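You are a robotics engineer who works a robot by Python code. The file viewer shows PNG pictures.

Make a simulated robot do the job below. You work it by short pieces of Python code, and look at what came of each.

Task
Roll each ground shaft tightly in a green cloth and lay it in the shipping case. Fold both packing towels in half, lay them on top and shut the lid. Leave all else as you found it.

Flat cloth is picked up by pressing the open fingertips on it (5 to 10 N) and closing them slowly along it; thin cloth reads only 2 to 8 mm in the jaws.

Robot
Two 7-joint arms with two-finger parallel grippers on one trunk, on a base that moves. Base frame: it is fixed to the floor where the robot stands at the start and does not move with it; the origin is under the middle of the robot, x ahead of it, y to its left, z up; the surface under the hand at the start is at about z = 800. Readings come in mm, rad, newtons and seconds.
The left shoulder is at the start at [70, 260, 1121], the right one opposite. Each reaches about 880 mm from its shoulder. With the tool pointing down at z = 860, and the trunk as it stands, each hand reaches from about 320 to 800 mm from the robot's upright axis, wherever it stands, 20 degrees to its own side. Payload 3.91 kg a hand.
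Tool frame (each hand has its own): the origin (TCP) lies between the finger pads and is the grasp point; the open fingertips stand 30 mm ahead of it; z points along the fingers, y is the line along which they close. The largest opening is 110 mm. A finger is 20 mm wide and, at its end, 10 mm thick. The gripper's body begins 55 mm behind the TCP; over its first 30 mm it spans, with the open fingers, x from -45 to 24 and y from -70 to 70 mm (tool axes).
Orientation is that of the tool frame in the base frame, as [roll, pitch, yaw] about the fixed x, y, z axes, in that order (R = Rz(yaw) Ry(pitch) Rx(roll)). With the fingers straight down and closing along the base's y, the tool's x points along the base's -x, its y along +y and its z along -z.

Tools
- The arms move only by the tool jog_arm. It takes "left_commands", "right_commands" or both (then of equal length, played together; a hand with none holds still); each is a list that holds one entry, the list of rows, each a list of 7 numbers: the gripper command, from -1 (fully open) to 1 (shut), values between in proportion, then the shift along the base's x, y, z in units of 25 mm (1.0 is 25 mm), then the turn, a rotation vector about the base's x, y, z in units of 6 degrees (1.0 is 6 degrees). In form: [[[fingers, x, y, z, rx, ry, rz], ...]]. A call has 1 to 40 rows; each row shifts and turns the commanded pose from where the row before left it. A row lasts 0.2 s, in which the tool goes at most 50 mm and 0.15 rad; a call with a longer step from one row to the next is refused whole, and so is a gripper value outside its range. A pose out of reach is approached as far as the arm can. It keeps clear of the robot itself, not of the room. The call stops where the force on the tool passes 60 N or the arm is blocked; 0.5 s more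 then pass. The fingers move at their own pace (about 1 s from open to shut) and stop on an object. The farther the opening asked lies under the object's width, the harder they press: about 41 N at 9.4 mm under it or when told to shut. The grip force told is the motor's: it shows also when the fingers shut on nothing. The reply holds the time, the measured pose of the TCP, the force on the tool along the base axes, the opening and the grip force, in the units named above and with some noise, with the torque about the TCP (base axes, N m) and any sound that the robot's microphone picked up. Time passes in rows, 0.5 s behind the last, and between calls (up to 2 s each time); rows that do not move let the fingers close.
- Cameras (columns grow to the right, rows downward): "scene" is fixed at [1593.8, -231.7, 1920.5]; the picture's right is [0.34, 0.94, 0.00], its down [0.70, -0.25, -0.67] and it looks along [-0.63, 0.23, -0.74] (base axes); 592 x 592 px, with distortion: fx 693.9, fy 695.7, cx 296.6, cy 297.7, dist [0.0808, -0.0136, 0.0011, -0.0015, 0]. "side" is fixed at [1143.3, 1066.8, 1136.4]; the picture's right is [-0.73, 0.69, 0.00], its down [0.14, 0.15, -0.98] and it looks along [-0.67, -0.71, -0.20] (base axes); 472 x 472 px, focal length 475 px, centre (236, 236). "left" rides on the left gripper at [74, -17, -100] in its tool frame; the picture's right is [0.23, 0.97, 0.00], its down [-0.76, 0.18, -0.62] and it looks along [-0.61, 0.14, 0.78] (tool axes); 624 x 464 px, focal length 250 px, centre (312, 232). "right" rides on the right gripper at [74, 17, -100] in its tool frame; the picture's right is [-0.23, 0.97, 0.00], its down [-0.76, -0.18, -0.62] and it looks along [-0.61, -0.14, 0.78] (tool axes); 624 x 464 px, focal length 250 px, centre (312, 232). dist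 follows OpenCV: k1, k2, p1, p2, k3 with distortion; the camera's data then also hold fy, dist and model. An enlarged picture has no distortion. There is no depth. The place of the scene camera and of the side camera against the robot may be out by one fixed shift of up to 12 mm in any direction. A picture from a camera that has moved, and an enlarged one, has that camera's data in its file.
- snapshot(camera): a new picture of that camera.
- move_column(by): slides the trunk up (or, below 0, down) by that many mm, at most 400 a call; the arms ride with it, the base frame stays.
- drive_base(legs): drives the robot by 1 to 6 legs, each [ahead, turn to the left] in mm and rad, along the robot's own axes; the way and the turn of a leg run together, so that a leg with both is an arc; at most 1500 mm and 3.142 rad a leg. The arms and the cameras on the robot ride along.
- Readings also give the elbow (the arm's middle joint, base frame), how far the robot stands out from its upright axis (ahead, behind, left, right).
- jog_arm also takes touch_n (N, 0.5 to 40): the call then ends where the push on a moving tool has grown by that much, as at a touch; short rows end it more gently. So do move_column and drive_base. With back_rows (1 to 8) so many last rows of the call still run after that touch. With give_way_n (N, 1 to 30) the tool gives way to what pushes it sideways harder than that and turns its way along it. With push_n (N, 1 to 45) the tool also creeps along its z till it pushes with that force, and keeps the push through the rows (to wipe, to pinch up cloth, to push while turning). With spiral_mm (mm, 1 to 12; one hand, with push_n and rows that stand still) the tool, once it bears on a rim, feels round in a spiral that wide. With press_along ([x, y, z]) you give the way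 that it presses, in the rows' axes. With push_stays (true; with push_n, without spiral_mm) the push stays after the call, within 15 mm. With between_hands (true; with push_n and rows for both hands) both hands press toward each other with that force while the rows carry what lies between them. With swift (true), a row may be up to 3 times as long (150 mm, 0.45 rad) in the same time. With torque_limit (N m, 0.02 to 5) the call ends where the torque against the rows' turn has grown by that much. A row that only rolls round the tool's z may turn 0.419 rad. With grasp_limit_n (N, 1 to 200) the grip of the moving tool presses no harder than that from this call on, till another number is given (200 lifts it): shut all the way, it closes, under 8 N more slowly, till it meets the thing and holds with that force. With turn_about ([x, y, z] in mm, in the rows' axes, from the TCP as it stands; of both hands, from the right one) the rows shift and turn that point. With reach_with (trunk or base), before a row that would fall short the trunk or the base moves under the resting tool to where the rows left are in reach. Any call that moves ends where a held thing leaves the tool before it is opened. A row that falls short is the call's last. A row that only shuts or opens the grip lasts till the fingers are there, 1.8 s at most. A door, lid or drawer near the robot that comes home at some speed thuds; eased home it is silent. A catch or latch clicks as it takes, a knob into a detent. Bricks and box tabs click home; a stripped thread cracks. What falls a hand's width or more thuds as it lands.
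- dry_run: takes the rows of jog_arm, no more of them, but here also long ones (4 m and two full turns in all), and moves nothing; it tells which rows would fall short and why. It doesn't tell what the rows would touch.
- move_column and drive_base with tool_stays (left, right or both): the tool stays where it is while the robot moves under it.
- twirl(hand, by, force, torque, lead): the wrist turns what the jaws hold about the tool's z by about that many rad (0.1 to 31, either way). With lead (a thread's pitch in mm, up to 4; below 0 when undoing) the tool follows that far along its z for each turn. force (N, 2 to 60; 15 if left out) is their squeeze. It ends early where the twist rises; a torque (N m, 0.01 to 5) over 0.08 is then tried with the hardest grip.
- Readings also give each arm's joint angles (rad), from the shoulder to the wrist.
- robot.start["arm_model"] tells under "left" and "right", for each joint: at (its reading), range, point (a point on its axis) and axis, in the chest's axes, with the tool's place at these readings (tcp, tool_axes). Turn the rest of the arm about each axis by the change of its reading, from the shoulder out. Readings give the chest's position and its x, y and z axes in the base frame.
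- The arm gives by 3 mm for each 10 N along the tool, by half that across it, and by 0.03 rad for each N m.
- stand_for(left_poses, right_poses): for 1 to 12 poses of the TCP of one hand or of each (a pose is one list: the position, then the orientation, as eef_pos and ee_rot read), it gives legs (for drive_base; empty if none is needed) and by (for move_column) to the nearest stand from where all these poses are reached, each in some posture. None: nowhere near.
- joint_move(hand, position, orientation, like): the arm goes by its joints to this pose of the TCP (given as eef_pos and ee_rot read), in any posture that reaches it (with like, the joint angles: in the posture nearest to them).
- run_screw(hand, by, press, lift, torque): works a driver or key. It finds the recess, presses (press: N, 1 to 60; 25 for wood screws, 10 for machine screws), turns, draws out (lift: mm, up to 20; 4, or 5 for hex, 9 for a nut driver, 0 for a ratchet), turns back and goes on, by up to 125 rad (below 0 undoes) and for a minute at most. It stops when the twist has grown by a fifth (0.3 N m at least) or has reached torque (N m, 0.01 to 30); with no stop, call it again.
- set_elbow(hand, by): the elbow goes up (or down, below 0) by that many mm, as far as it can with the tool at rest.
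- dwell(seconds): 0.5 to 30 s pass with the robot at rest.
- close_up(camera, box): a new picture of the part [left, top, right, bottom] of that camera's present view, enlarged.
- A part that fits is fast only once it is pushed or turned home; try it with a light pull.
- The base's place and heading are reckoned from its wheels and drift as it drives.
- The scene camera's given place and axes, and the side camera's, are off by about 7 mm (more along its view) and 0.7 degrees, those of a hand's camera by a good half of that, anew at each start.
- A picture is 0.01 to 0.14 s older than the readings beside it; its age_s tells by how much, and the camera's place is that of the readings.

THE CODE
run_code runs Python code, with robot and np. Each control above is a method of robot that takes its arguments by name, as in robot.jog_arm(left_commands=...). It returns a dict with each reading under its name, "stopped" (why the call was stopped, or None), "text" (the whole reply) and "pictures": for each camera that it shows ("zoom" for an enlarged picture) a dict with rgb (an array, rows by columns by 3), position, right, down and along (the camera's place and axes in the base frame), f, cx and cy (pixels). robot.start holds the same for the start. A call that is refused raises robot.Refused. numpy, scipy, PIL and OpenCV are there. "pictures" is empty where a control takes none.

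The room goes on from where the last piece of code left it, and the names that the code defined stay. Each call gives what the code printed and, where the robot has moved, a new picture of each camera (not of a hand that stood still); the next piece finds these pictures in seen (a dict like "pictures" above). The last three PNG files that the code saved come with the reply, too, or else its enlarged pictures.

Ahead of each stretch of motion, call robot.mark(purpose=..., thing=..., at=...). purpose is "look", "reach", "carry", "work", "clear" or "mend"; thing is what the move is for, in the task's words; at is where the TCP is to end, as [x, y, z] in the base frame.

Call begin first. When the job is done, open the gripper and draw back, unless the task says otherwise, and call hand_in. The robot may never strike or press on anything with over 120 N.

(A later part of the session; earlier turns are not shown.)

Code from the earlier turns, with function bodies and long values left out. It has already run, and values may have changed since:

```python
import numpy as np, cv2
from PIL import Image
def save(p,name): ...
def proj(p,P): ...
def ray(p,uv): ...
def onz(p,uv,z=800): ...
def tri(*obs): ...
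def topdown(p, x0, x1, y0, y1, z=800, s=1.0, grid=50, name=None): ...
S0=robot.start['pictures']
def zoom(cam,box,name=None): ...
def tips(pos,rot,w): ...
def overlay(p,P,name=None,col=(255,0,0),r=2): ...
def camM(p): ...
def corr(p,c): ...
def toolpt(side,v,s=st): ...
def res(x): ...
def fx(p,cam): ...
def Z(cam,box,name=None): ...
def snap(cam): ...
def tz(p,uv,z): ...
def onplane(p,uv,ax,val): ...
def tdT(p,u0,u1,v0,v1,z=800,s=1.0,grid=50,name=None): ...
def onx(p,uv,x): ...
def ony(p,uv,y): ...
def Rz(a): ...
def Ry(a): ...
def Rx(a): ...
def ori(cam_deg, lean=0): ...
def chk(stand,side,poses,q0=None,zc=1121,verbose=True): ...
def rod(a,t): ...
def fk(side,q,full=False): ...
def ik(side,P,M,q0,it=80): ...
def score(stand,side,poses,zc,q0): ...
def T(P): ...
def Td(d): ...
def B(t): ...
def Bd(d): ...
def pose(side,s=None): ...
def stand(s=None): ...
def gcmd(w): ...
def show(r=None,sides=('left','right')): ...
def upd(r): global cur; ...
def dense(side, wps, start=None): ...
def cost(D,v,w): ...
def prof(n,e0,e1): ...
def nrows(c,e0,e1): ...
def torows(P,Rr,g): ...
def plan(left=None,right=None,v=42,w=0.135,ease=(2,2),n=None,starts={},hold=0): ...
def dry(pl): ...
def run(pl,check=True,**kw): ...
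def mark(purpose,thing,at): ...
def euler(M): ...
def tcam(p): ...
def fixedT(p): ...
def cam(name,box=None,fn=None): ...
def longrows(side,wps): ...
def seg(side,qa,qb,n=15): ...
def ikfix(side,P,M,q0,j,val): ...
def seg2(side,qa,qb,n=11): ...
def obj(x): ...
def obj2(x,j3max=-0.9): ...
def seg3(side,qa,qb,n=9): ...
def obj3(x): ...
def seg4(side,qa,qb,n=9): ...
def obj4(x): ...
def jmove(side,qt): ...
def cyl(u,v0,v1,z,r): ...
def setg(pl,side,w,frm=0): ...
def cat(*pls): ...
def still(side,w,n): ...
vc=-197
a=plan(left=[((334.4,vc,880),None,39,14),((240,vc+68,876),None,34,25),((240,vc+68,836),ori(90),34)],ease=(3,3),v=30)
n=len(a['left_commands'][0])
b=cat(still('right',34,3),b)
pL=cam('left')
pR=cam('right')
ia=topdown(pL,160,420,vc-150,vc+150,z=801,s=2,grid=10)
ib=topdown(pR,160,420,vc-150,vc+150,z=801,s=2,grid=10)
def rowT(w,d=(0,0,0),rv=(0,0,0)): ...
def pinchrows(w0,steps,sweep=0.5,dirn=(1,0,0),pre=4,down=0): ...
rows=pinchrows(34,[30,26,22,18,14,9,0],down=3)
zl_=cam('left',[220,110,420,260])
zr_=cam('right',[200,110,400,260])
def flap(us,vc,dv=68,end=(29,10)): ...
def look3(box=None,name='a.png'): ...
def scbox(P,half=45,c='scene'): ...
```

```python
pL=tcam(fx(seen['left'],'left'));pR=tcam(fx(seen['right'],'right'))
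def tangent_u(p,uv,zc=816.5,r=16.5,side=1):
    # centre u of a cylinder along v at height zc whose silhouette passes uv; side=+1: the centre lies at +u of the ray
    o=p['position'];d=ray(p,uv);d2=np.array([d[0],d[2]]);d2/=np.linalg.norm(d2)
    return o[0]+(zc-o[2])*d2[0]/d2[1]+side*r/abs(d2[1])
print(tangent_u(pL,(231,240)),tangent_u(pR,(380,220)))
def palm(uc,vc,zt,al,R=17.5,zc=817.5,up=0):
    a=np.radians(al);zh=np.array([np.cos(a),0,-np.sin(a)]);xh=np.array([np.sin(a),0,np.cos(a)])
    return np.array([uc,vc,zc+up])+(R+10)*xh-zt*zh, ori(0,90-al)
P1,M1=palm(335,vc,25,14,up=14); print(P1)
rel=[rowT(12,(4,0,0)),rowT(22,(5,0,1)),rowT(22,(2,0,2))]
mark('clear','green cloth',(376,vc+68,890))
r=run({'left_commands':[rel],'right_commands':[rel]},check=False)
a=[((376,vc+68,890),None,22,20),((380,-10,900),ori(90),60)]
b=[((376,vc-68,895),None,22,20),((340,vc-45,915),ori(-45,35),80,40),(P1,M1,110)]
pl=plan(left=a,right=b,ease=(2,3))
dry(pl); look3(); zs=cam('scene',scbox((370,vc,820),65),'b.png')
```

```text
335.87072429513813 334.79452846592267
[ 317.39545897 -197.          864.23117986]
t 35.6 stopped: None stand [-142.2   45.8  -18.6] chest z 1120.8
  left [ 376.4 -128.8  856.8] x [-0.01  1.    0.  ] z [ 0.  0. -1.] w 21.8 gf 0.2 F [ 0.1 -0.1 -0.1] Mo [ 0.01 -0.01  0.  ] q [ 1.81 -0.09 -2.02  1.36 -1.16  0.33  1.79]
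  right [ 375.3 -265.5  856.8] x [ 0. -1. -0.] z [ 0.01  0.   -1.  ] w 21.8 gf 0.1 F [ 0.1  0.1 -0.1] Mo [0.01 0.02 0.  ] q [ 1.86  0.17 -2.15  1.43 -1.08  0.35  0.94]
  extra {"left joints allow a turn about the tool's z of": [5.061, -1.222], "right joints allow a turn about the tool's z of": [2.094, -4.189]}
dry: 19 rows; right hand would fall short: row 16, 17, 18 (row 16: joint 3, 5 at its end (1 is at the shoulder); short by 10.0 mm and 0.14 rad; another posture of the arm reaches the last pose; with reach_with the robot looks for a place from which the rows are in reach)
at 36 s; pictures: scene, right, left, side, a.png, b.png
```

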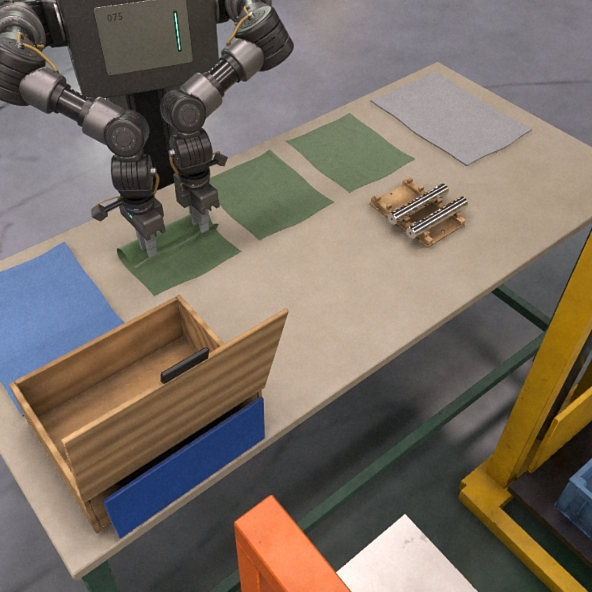

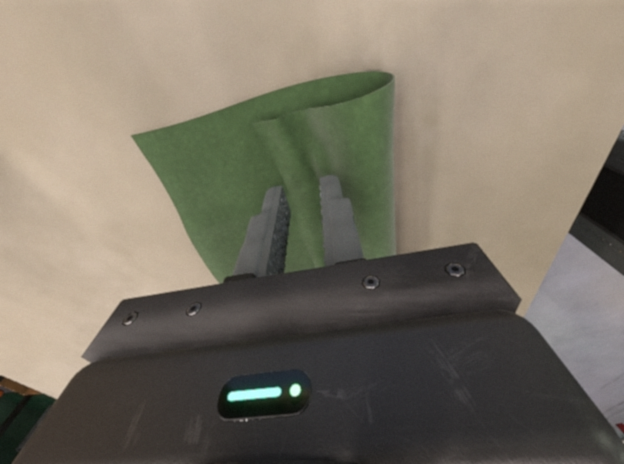

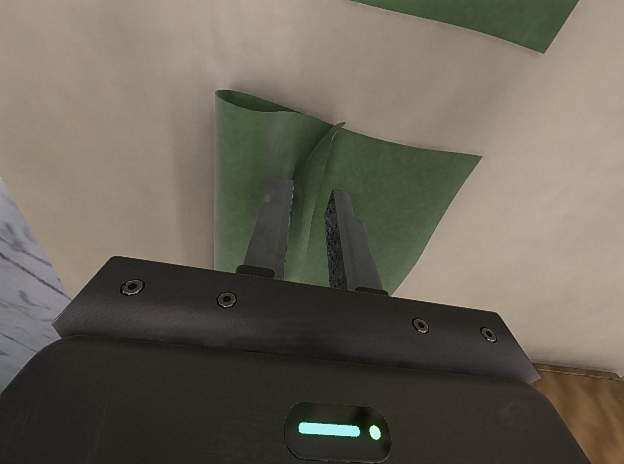

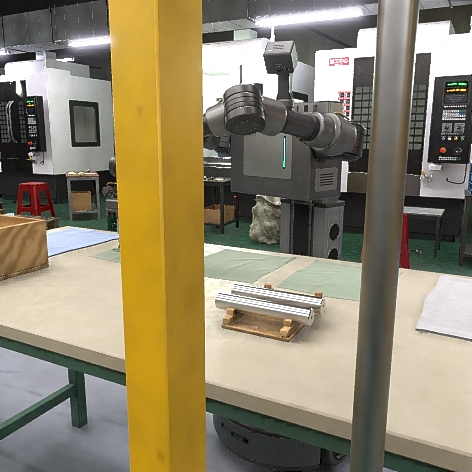

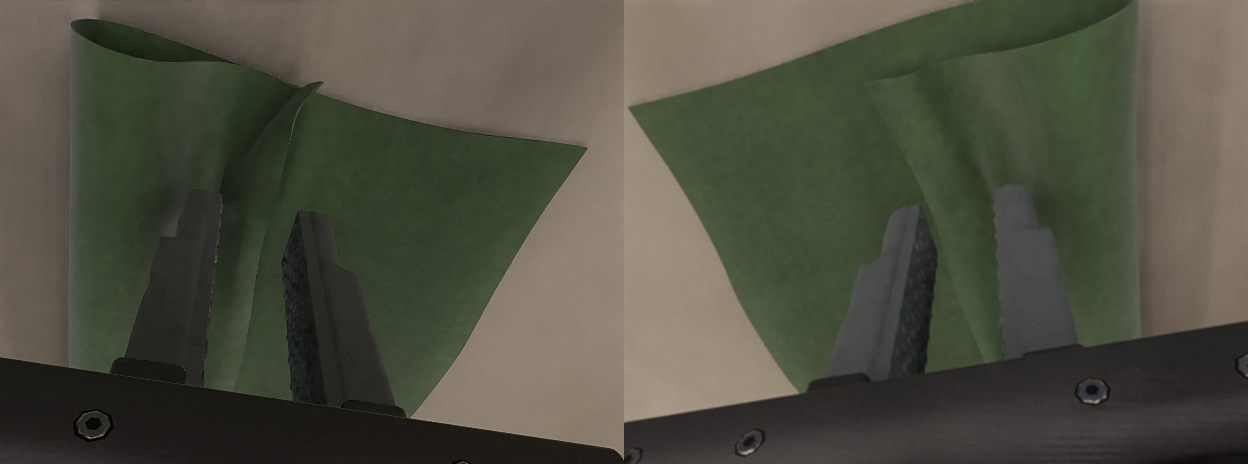

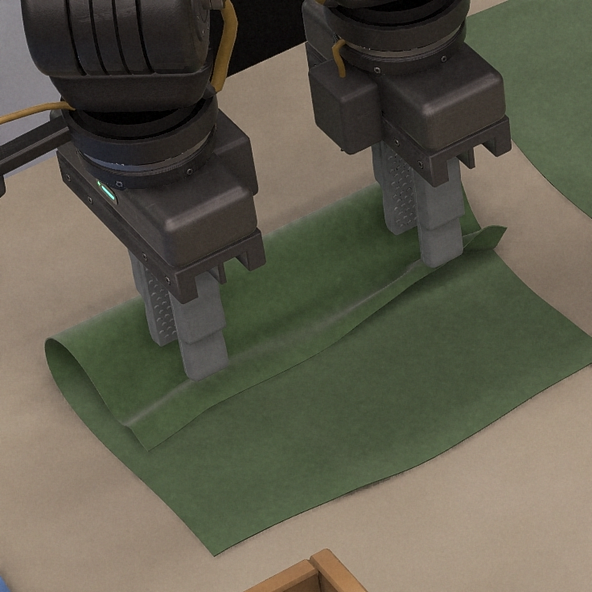

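```python
us=335.3
def both(wps,dv=67.4,**kw):
    # wps: (u, z, lean, grip, blend)
    return plan(left=[((u,vc+dv,z),ori(90,ln),g,b) for u,z,ln,g,b in wps],right=[((u,vc-dv,z),ori(-90,ln),g,b) for u,z,ln,g,b in wps],**kw)
pl=both([(374,874,0,30,10),(us,874,0,52,12),(us,840.5,0,52,0)],v=14)
for k in pl: pl[k][0]+=[rowT(44),rowT(36),rowT(0),rowT(0)]
mark('reach','ground shaft',(us,vc+67.4,840.5))
r=run(pl)
look3(); zs=cam('scene',scbox((370,vc,820),65),'b.png')
```

```text
dry: 12 rows; every row is in reach
t 39.4 stopped: None stand [-142.2   45.8  -18.6] chest z 1120.1
  left [ 334.6 -129.6  839.9] x [ 0.  1. -0.] z [-0. -0. -1.] w 30.7 gf 40.6 F [0.8 0.6 0.5] Mo [-0.06  0.08  0.03] q [ 1.79 -0.09 -1.99  1.5  -1.15  0.25  1.92]
  right [ 335.5 -264.4  840.5] x [ 0. -1.  0.] z [-0. -0. -1.] w 30.7 gf 40.8 F [-0.7  0.2  0.4] Mo [0.01 0.06 0.06] q [ 1.85  0.24 -2.14  1.62 -1.06  0.25  1.04]
  extra {'left_mean force': [0.51, 0.43, 0.46], 'right_mean force': [-0.37, -0.06, 0.43], "left joints allow a turn about the tool's z of": [5.236, -1.222], "right joints allow a turn about the tool's z of": [2.094, -4.189]}
at 39 s; pictures: scene, right, left, side, a.png, b.png
```

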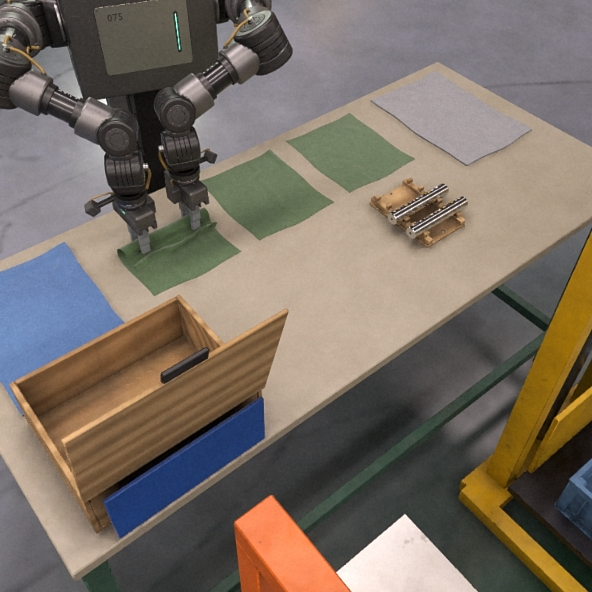

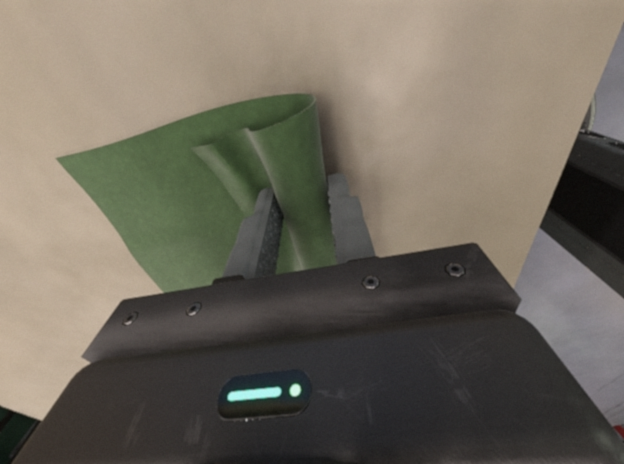

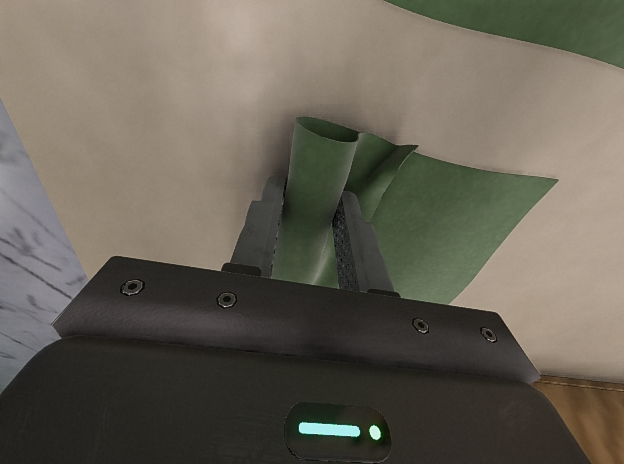

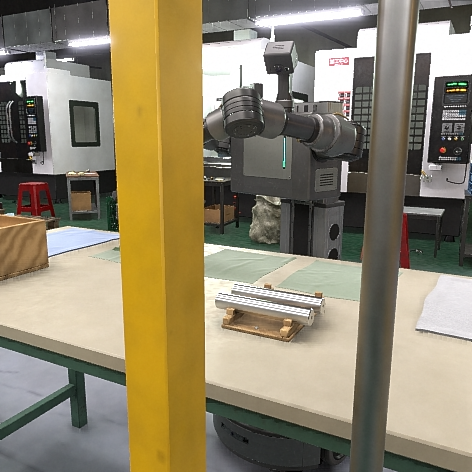

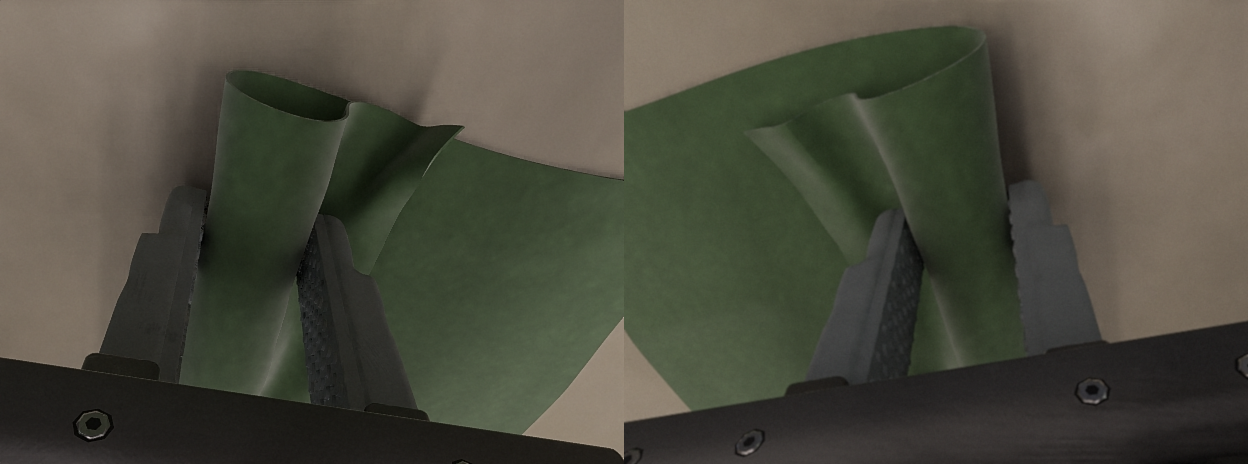

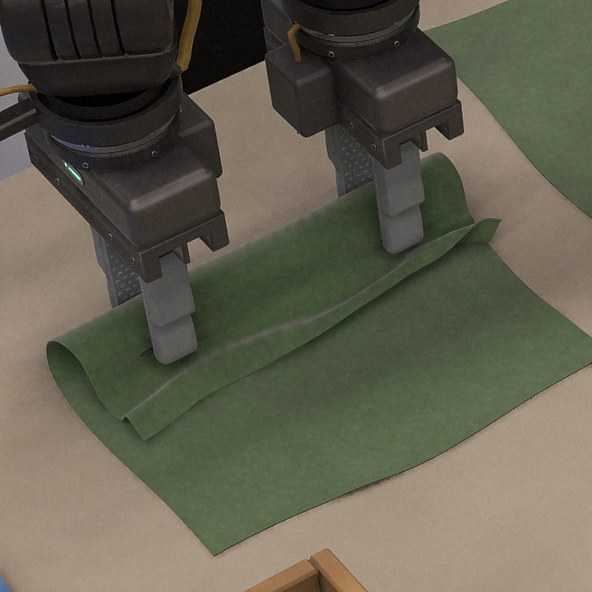

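```python
def cw(uc,h,ln,g=0,b=8,e=24,z0=816.5):
    a=np.radians(ln); return (uc-e*np.sin(a),z0+h+e*np.cos(a),ln,g,b)
for ln in (-35,-30,-25,-20):
    pl=both([cw(us+5,15,-5),cw(us+18,36,ln)],v=12,w=0.09)
    if dry(pl): break
print(ln)
mark('work','green cloth',(us+30,vc+67.4,873))
r=run(pl,check=False)
look3(); zs=cam('scene',scbox((370,vc,820),65),'b.png')
```

```text
dry: 9 rows; right hand would fall short: row 6, 7 (row 6: the arm would meet the other arm; short by 5.0 mm and 0.087 rad; the last pose is in reach with the trunk moved by 150.0 mm; with reach_with the robot looks for a place from which the rows are in reach)
dry: 9 rows; every row is in reach
-30
t 41.9 stopped: stopped in row 8 (left hand): the arm was blocked (arm near the other arm); the commanded pose is now the measured one stand [-142.2   45.8  -18.6] chest z 1120.9
  left [ 357.6 -130.7  865.9] x [0. 1. 0.] z [-0.38  0.   -0.92] w 30.7 gf 41.6 F [-0.  -0.3 -4.1] Mo [-0.07  0.    0.02] q [ 1.84 -0.13 -2.22  1.17 -0.94  0.89  1.73]
  right [ 358.6 -265.5  867.3] x [-0.01 -1.   -0.01] z [-0.37  0.01 -0.93] w 30.7 gf 40.5 F [-0.6  0.5 -5.8] Mo [-0.03 -0.14  0.04] q [ 1.82 -0.1  -2.42  0.98 -1.32  0.94  0.59]
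  extra {"left joints allow a turn about the tool's z of": [5.061, -0.349], "right joints allow a turn about the tool's z of": [2.443, -3.665], 'stops so far': 1, 'stopped in row 8 (left hand)': 'the arm was blocked (arm near the other arm); the commanded pose is now the measured one'}
at 42 s; pictures: scene, right, left, side, a.png, b.png
```

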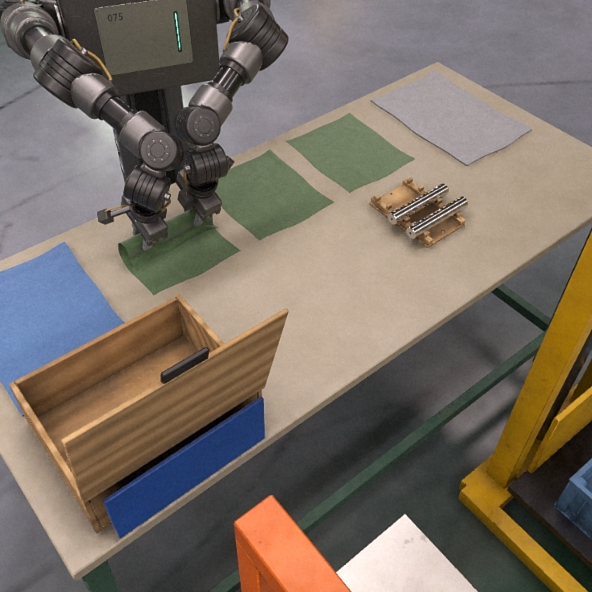

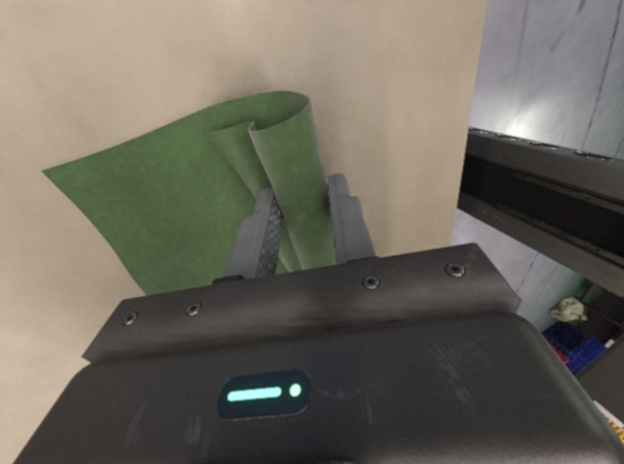

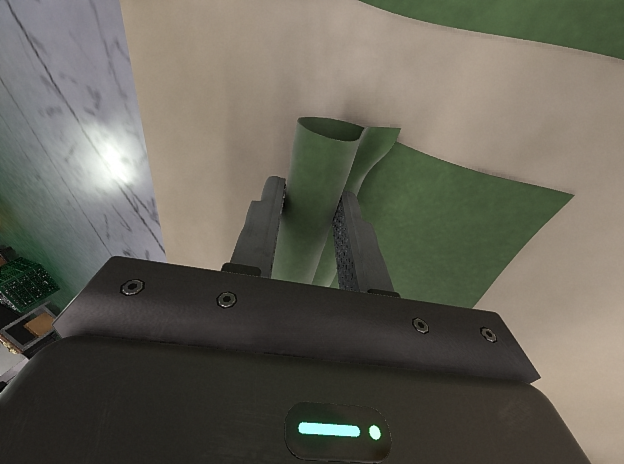

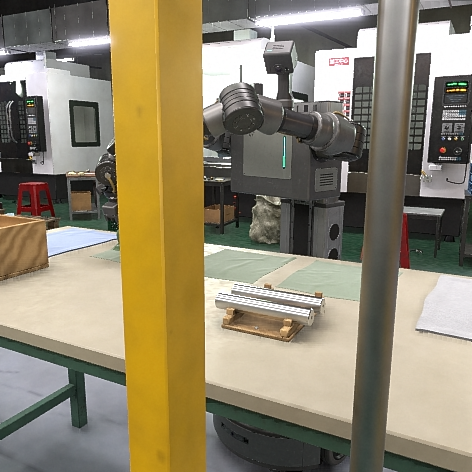

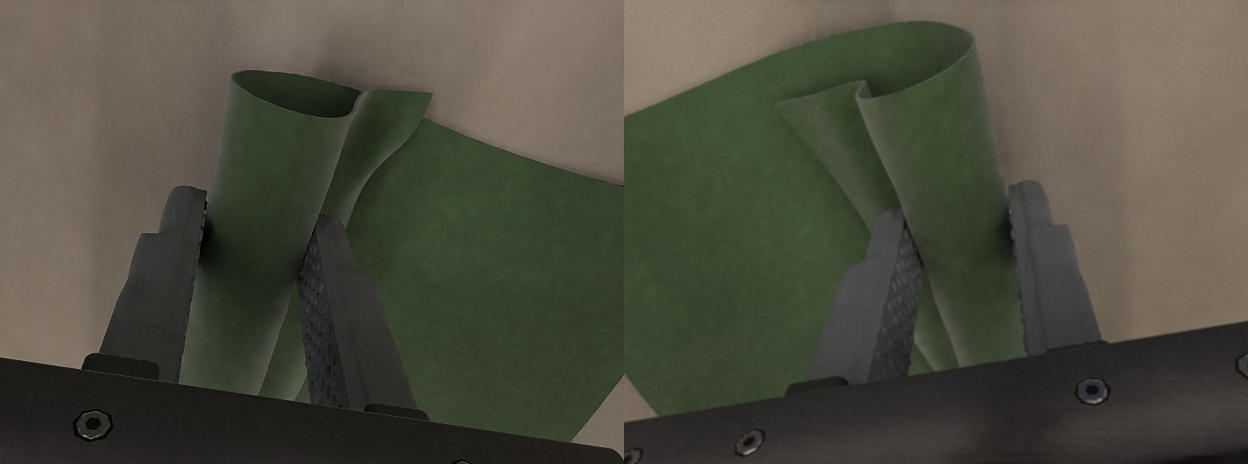

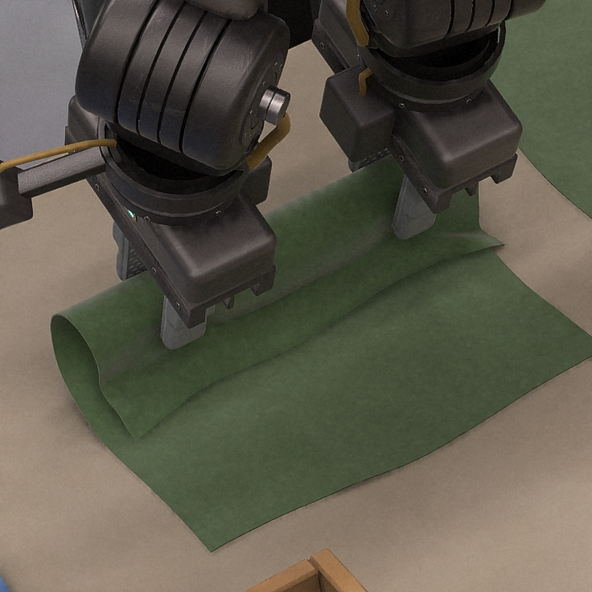

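```python
zl_,zr_=look3()
print('left corner',tri((zl_,(432,93)),(zs,(504,247))),'right corner',tri((zr_,(151,102)),(zs,(138,436))))
for uv,v in [((400,150),-105),((365,185),-125),((315,370),-190)]: 
    o=zl_['position'];d=ray(zl_,uv); print(uv,[(o+d*(z-o[2])/d[2]).round() for z in (805,815,825)])
for uv in [(190,396),(250,366),(330,330),(380,295),(440,265)]:
    print(uv,[onz(zs,uv,z).round() for z in (805,815,825)])
print('far corners',onz(zs,(211,551),801).round(),onz(cam('left'),(573,194),801).round())
zq=cam('scene',scbox((355,vc-95,825),24),'b.png')
zq2=cam('side',scbox((355,vc,825),45,'side'),'c.png')
```

```text
left corner (array([381. , -83.7, 799.8]), array([1.8, 1.8])) right corner (array([ 386.1, -304.6,  800.6]), array([2.5, 2.5]))
(400, 150) [array([ 378., -103.,  805.]), array([378., -99., 815.]), array([378., -96., 825.])]
(365, 185) [array([ 372., -117.,  805.]), array([ 372., -113.,  815.]), array([ 373., -109.,  825.])]
(315, 370) [array([ 382., -204.,  805.]), array([ 382., -195.,  815.]), array([ 382., -185.,  825.])]
(190, 396) [array([ 382., -269.,  805.]), array([ 392., -274.,  815.]), array([ 401., -278.,  825.])]
(250, 366) [array([ 382., -235.,  805.]), array([ 392., -239.,  815.]), array([ 401., -244.,  825.])]
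(330, 330) [array([ 385., -190.,  805.]), array([ 394., -195.,  815.]), array([ 404., -199.,  825.])]
(380, 295) [array([ 378., -156.,  805.]), array([ 388., -161.,  815.]), array([ 398., -166.,  825.])]
(440, 265) [array([ 378., -119.,  805.]), array([ 388., -125.,  815.]), array([ 398., -130.,  825.])]
far corners [ 474. -314.  801.] [474. -88. 801.]
at 42 s; pictures: a.png, b.png, c.png
```

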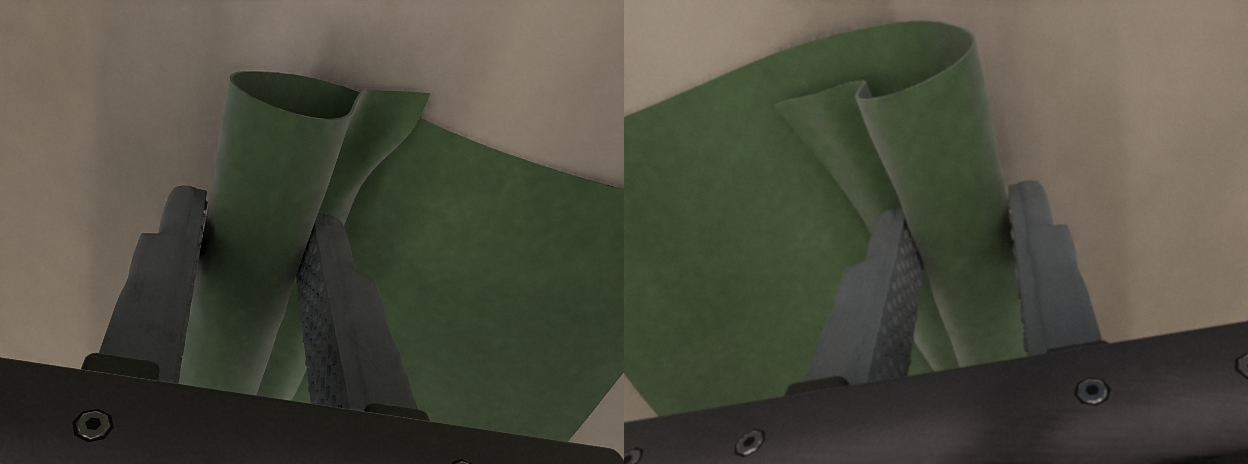

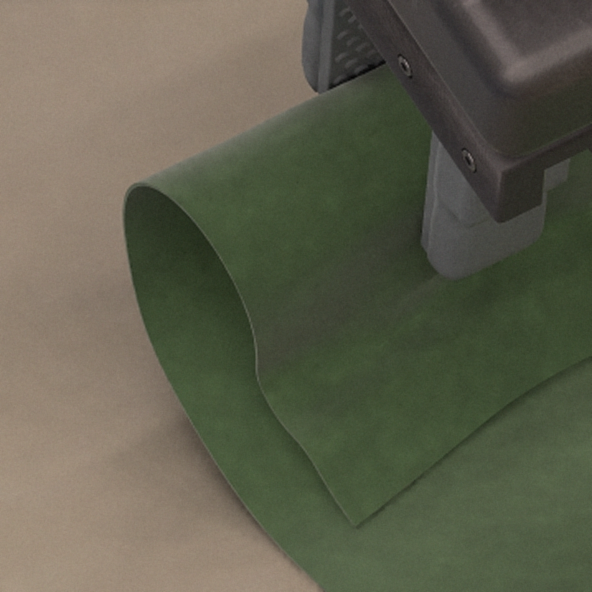

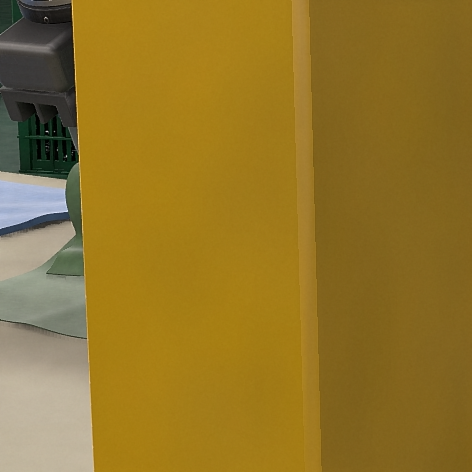

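```python
PLl,ML=pose('left');PRr,MR=pose('right'); print(PLl,PRr)
dvv=(PLl[1]-PRr[1])/2; vc=(PLl[1]+PRr[1])/2; print(vc,dvv)
def sweep(extra=0,du=0):
    return both([cw(351+du*.3,43,-18+extra),cw(366+du,36,-14+extra),cw(388+du,26,-10+extra),cw(400+du,13,-8+extra),cw(402+du,5,-8+extra)],dv=dvv,v=9,w=0.09)
for ex,du in [(0,0),(-4,0),(-8,0),(-4,-20),(-8,-20)]:
    print(ex,du);dry(sweep(ex,du))
```

```text
[ 357.60028428 -130.72355061  865.9       ] [ 358.58568432 -265.50103013  867.3       ]
-198.1122903692896 67.38873976184645
0 0
dry: 11 rows; every row is in reach
-4 0
dry: 10 rows; every row is in reach
-8 0
dry: 10 rows; right hand would fall short: row 2 (row 2: joint 3 at its end (1 is at the shoulder); short by 4.0 mm and 0.017 rad; the last pose is in reach with the trunk moved by 100.0 mm; with reach_with the robot looks for a place from which the rows are in reach)
-4 -20
dry: 10 rows; every row is in reach
-8 -20
dry: 10 rows; every row is in reach
at 42 s; pictures: scene, side
```

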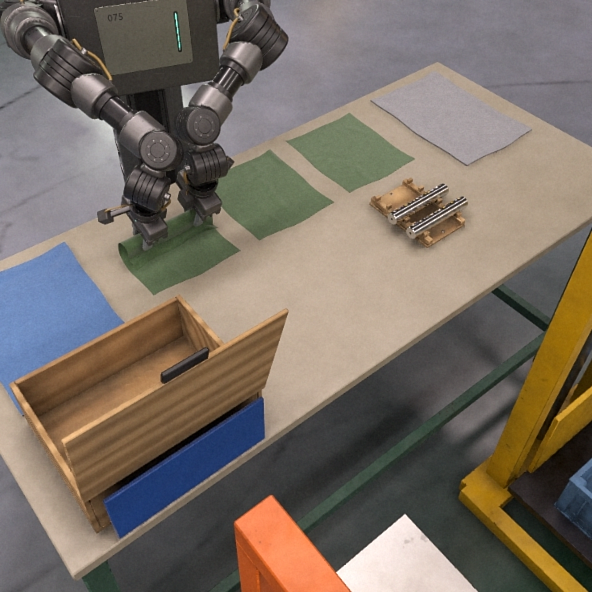

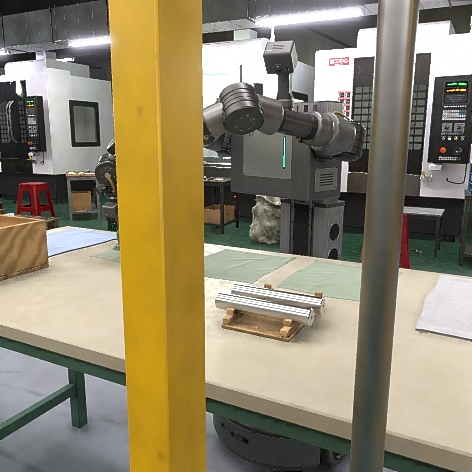

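```python
mark('work','green cloth',(390,vc+dvv,868))
r=run(both([cw(350,43,-18),cw(364,37,-15),cw(386,27,-12)],dv=dvv,v=9,w=0.09,ease=(2,1)))
def look4(u=370):
    global zl_,zr_,zs,zq
    zl_=cam('left',[180,50,500,290]);zr_=cam('right',[130,50,450,290])
    zs=cam('scene',scbox((u,vc,820),65));zq=cam('scene',scbox((u,vc-100,820),30))
    im=np.zeros((464+592,1248,3),np.uint8);im[:464]=np.hstack([zl_['rgb'],zr_['rgb']]);im[464:,:592]=zs['rgb'];im[464:,624:624+592]=zq['rgb']
    Image.fromarray(im).save('a.png')
look4(385)
```

```text
dry: 7 rows; every row is in reach
t 43.9 stopped: None stand [-142.2   45.8  -18.6] chest z 1120.9
  left [ 391.8 -130.5  866.9] x [0. 1. 0.] z [-0.21  0.   -0.98] w 31.0 gf 40.8 F [-1.5 -0.3 -4.5] Mo [-0.01  0.   -0.19] q [ 1.87 -0.14 -2.25  1.18 -0.95  0.75  1.72]
  right [ 391.8 -265.   867.2] x [-0. -1. -0.] z [-0.21  0.   -0.98] w 30.7 gf 40.7 F [ 1.7 -0.  -5.2] Mo [ 0.03 -0.02 -0.05] q [ 1.83 -0.04 -2.3   1.01 -1.24  0.74  0.68]
  extra {"left joints allow a turn about the tool's z of": [5.061, -1.047], "right joints allow a turn about the tool's z of": [2.443, -3.84], 'stops so far': 1}
at 44 s; pictures: scene, right, left, side, a.png
```

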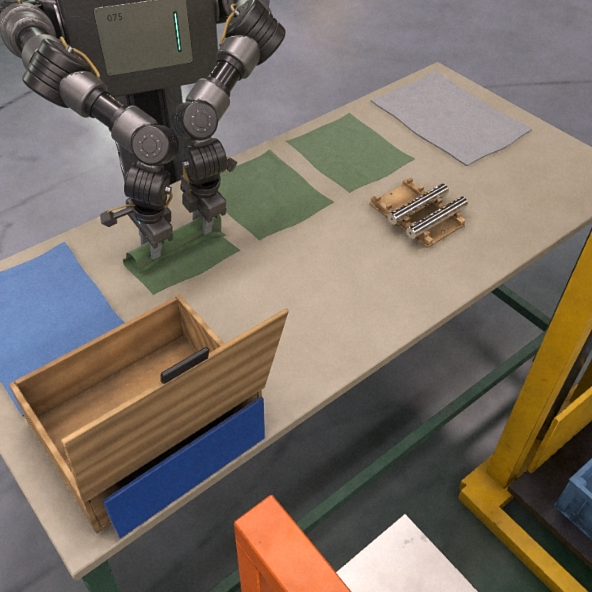

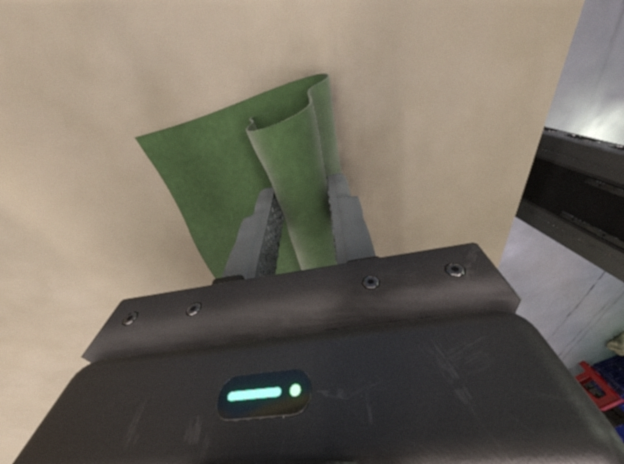

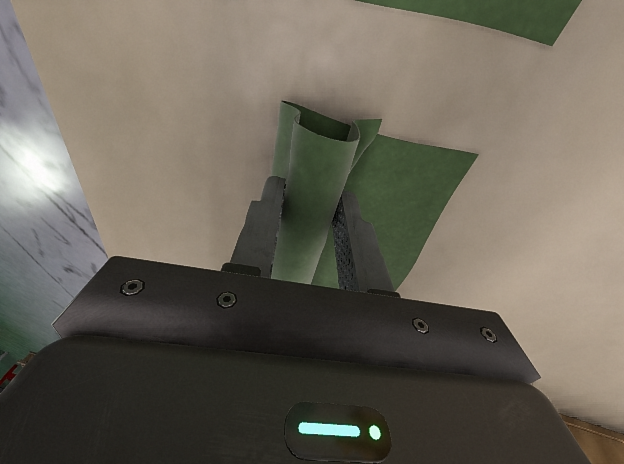

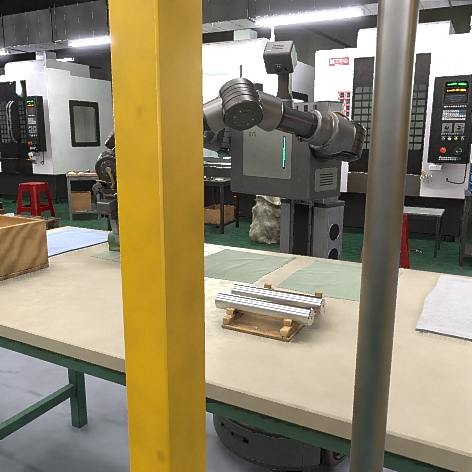

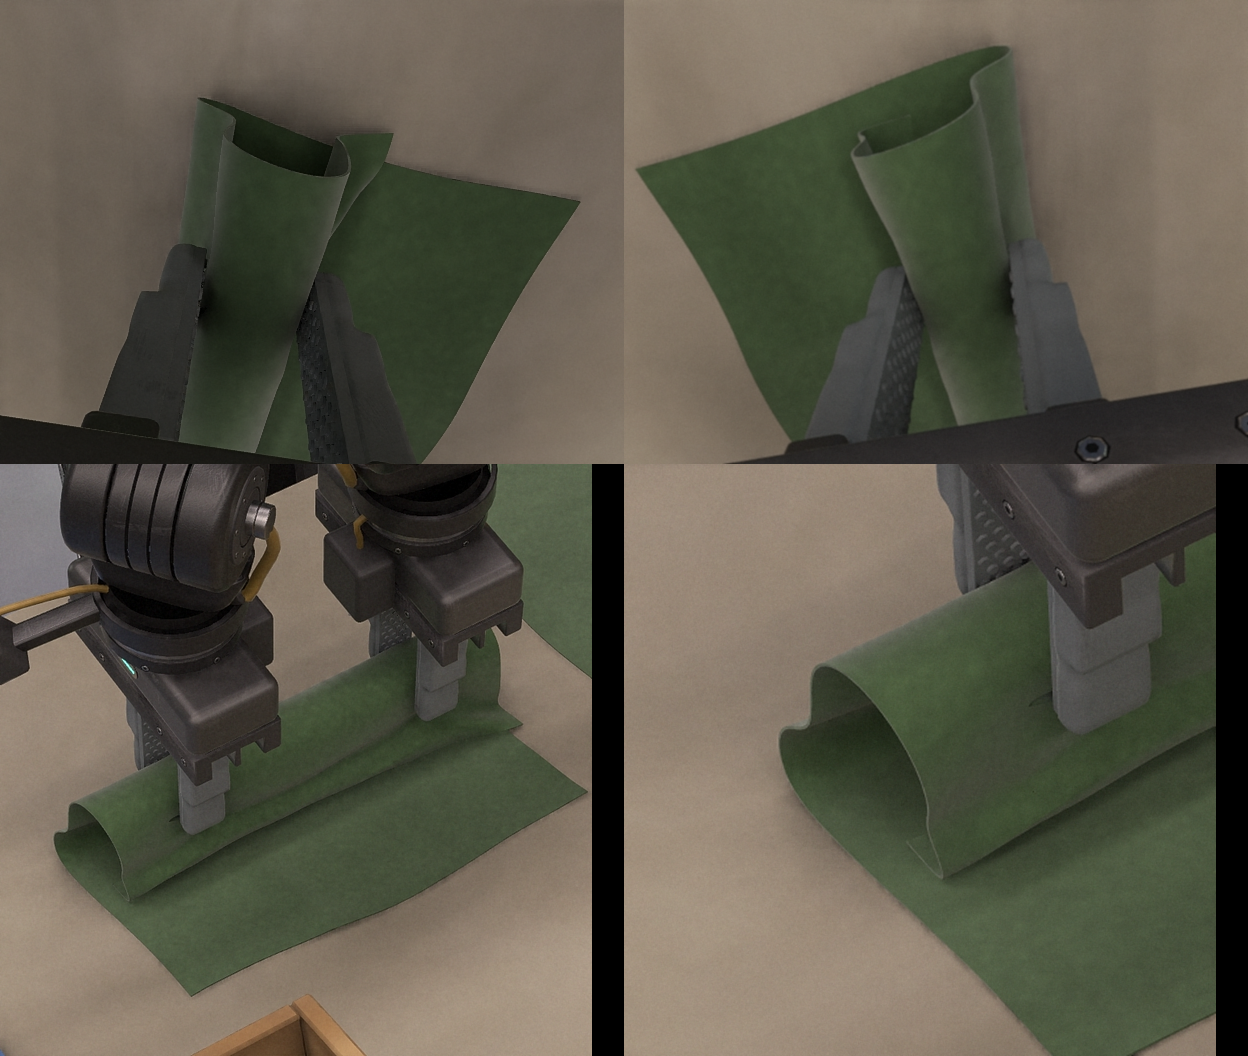

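```python
pl=both([cw(400,27,-11),cw(412,22,-10)],dv=dvv,v=9,w=0.09,ease=(1,1))
r=run(pl)
look4(405)
```

```text
dry: 4 rows; every row is in reach
t 45.3 stopped: None stand [-142.2   45.8  -18.6] chest z 1120.9
  left [ 416.  -130.3  862.5] x [-0.  1. -0.] z [-0.17 -0.   -0.99] w 30.7 gf 40.9 F [-2.  -1.1 -4.8] Mo [-0.06 -0.02 -0.17] q [ 1.86 -0.17 -2.3   1.09 -0.95  0.76  1.68]
  right [ 416.1 -264.9  862. ] x [-0. -1.  0.] z [-0.18  0.   -0.98] w 30.7 gf 40.6 F [ 1.9  1.  -4.7] Mo [ 0.11 -0.05 -0.08] q [ 1.8  -0.1  -2.37  0.87 -1.21  0.79  0.63]
  extra {"left joints allow a turn about the tool's z of": [4.887, -0.175], "right joints allow a turn about the tool's z of": [2.618, -3.84], 'stops so far': 1}
at 45 s; pictures: scene, right, left, side, a.png
```

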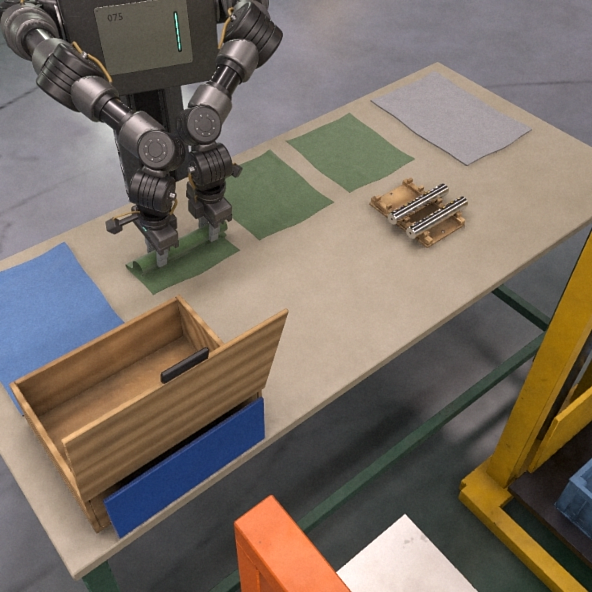

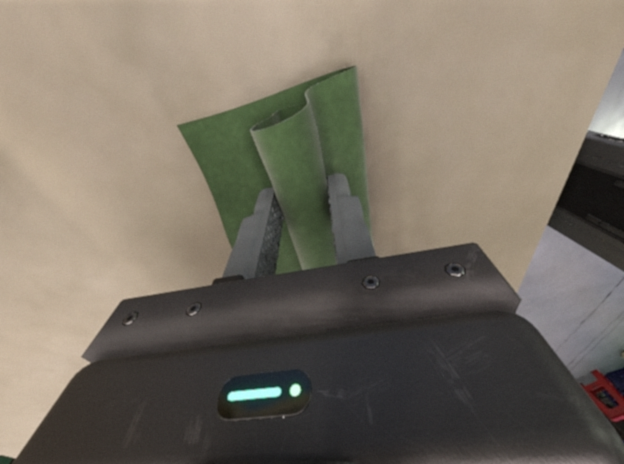

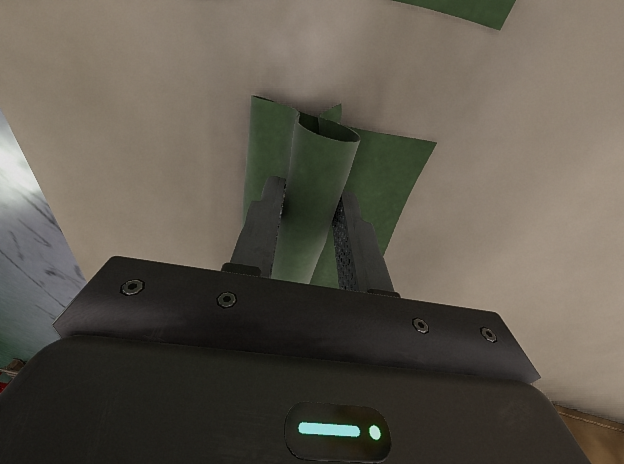

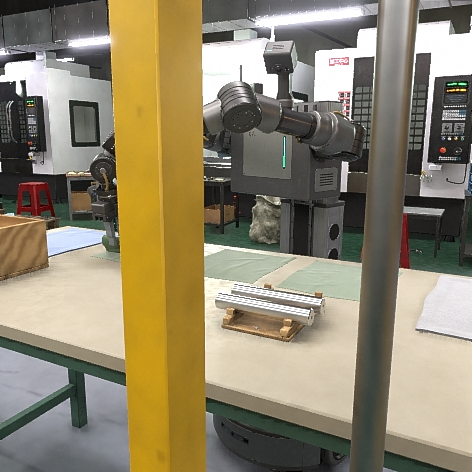

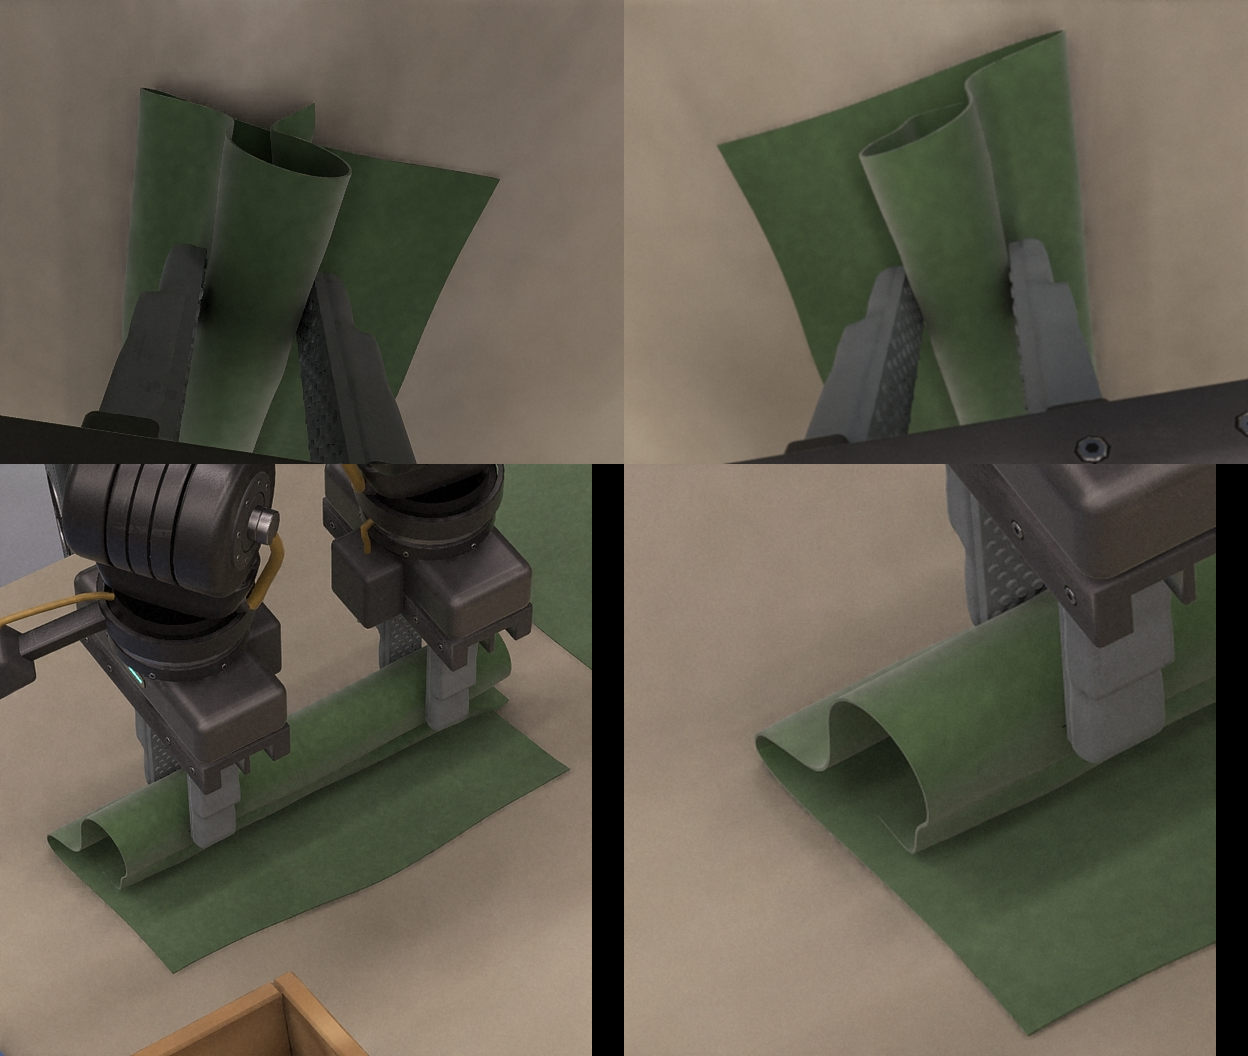

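```python
pl=both([cw(424,12,-7),cw(426,2.5,-7,b=4),cw(385,2.5,-13)],dv=dvv,v=10,w=0.09,ease=(1,1))
mark('work','green cloth',(325,vc+dvv,842))
r=run(pl)
look4(385)
```

```text
dry: 7 rows; every row is in reach
t 47.2 stopped: None stand [-142.2   45.8  -18.6] chest z 1120.9
  left [ 389.7 -130.6  842.6] x [-0.  1. -0.] z [-0.22 -0.   -0.97] w 31.0 gf 40.8 F [-1.3 -1.4 -4.9] Mo [-0.1   0.03 -0.19] q [ 1.79 -0.14 -2.17  1.12 -1.05  0.68  1.64]
  right [ 389.9 -265.2  842.2] x [-0. -1.  0.] z [-0.23  0.   -0.97] w 30.7 gf 40.6 F [ 2.   1.5 -4.9] Mo [ 0.08  0.01 -0.05] q [ 1.78 -0.05 -2.31  0.99 -1.23  0.72  0.67]
  extra {"left joints allow a turn about the tool's z of": [4.887, -0.349], "right joints allow a turn about the tool's z of": [2.443, -3.84], 'stops so far': 1}
at 47 s; pictures: scene, right, left, side, a.png
```

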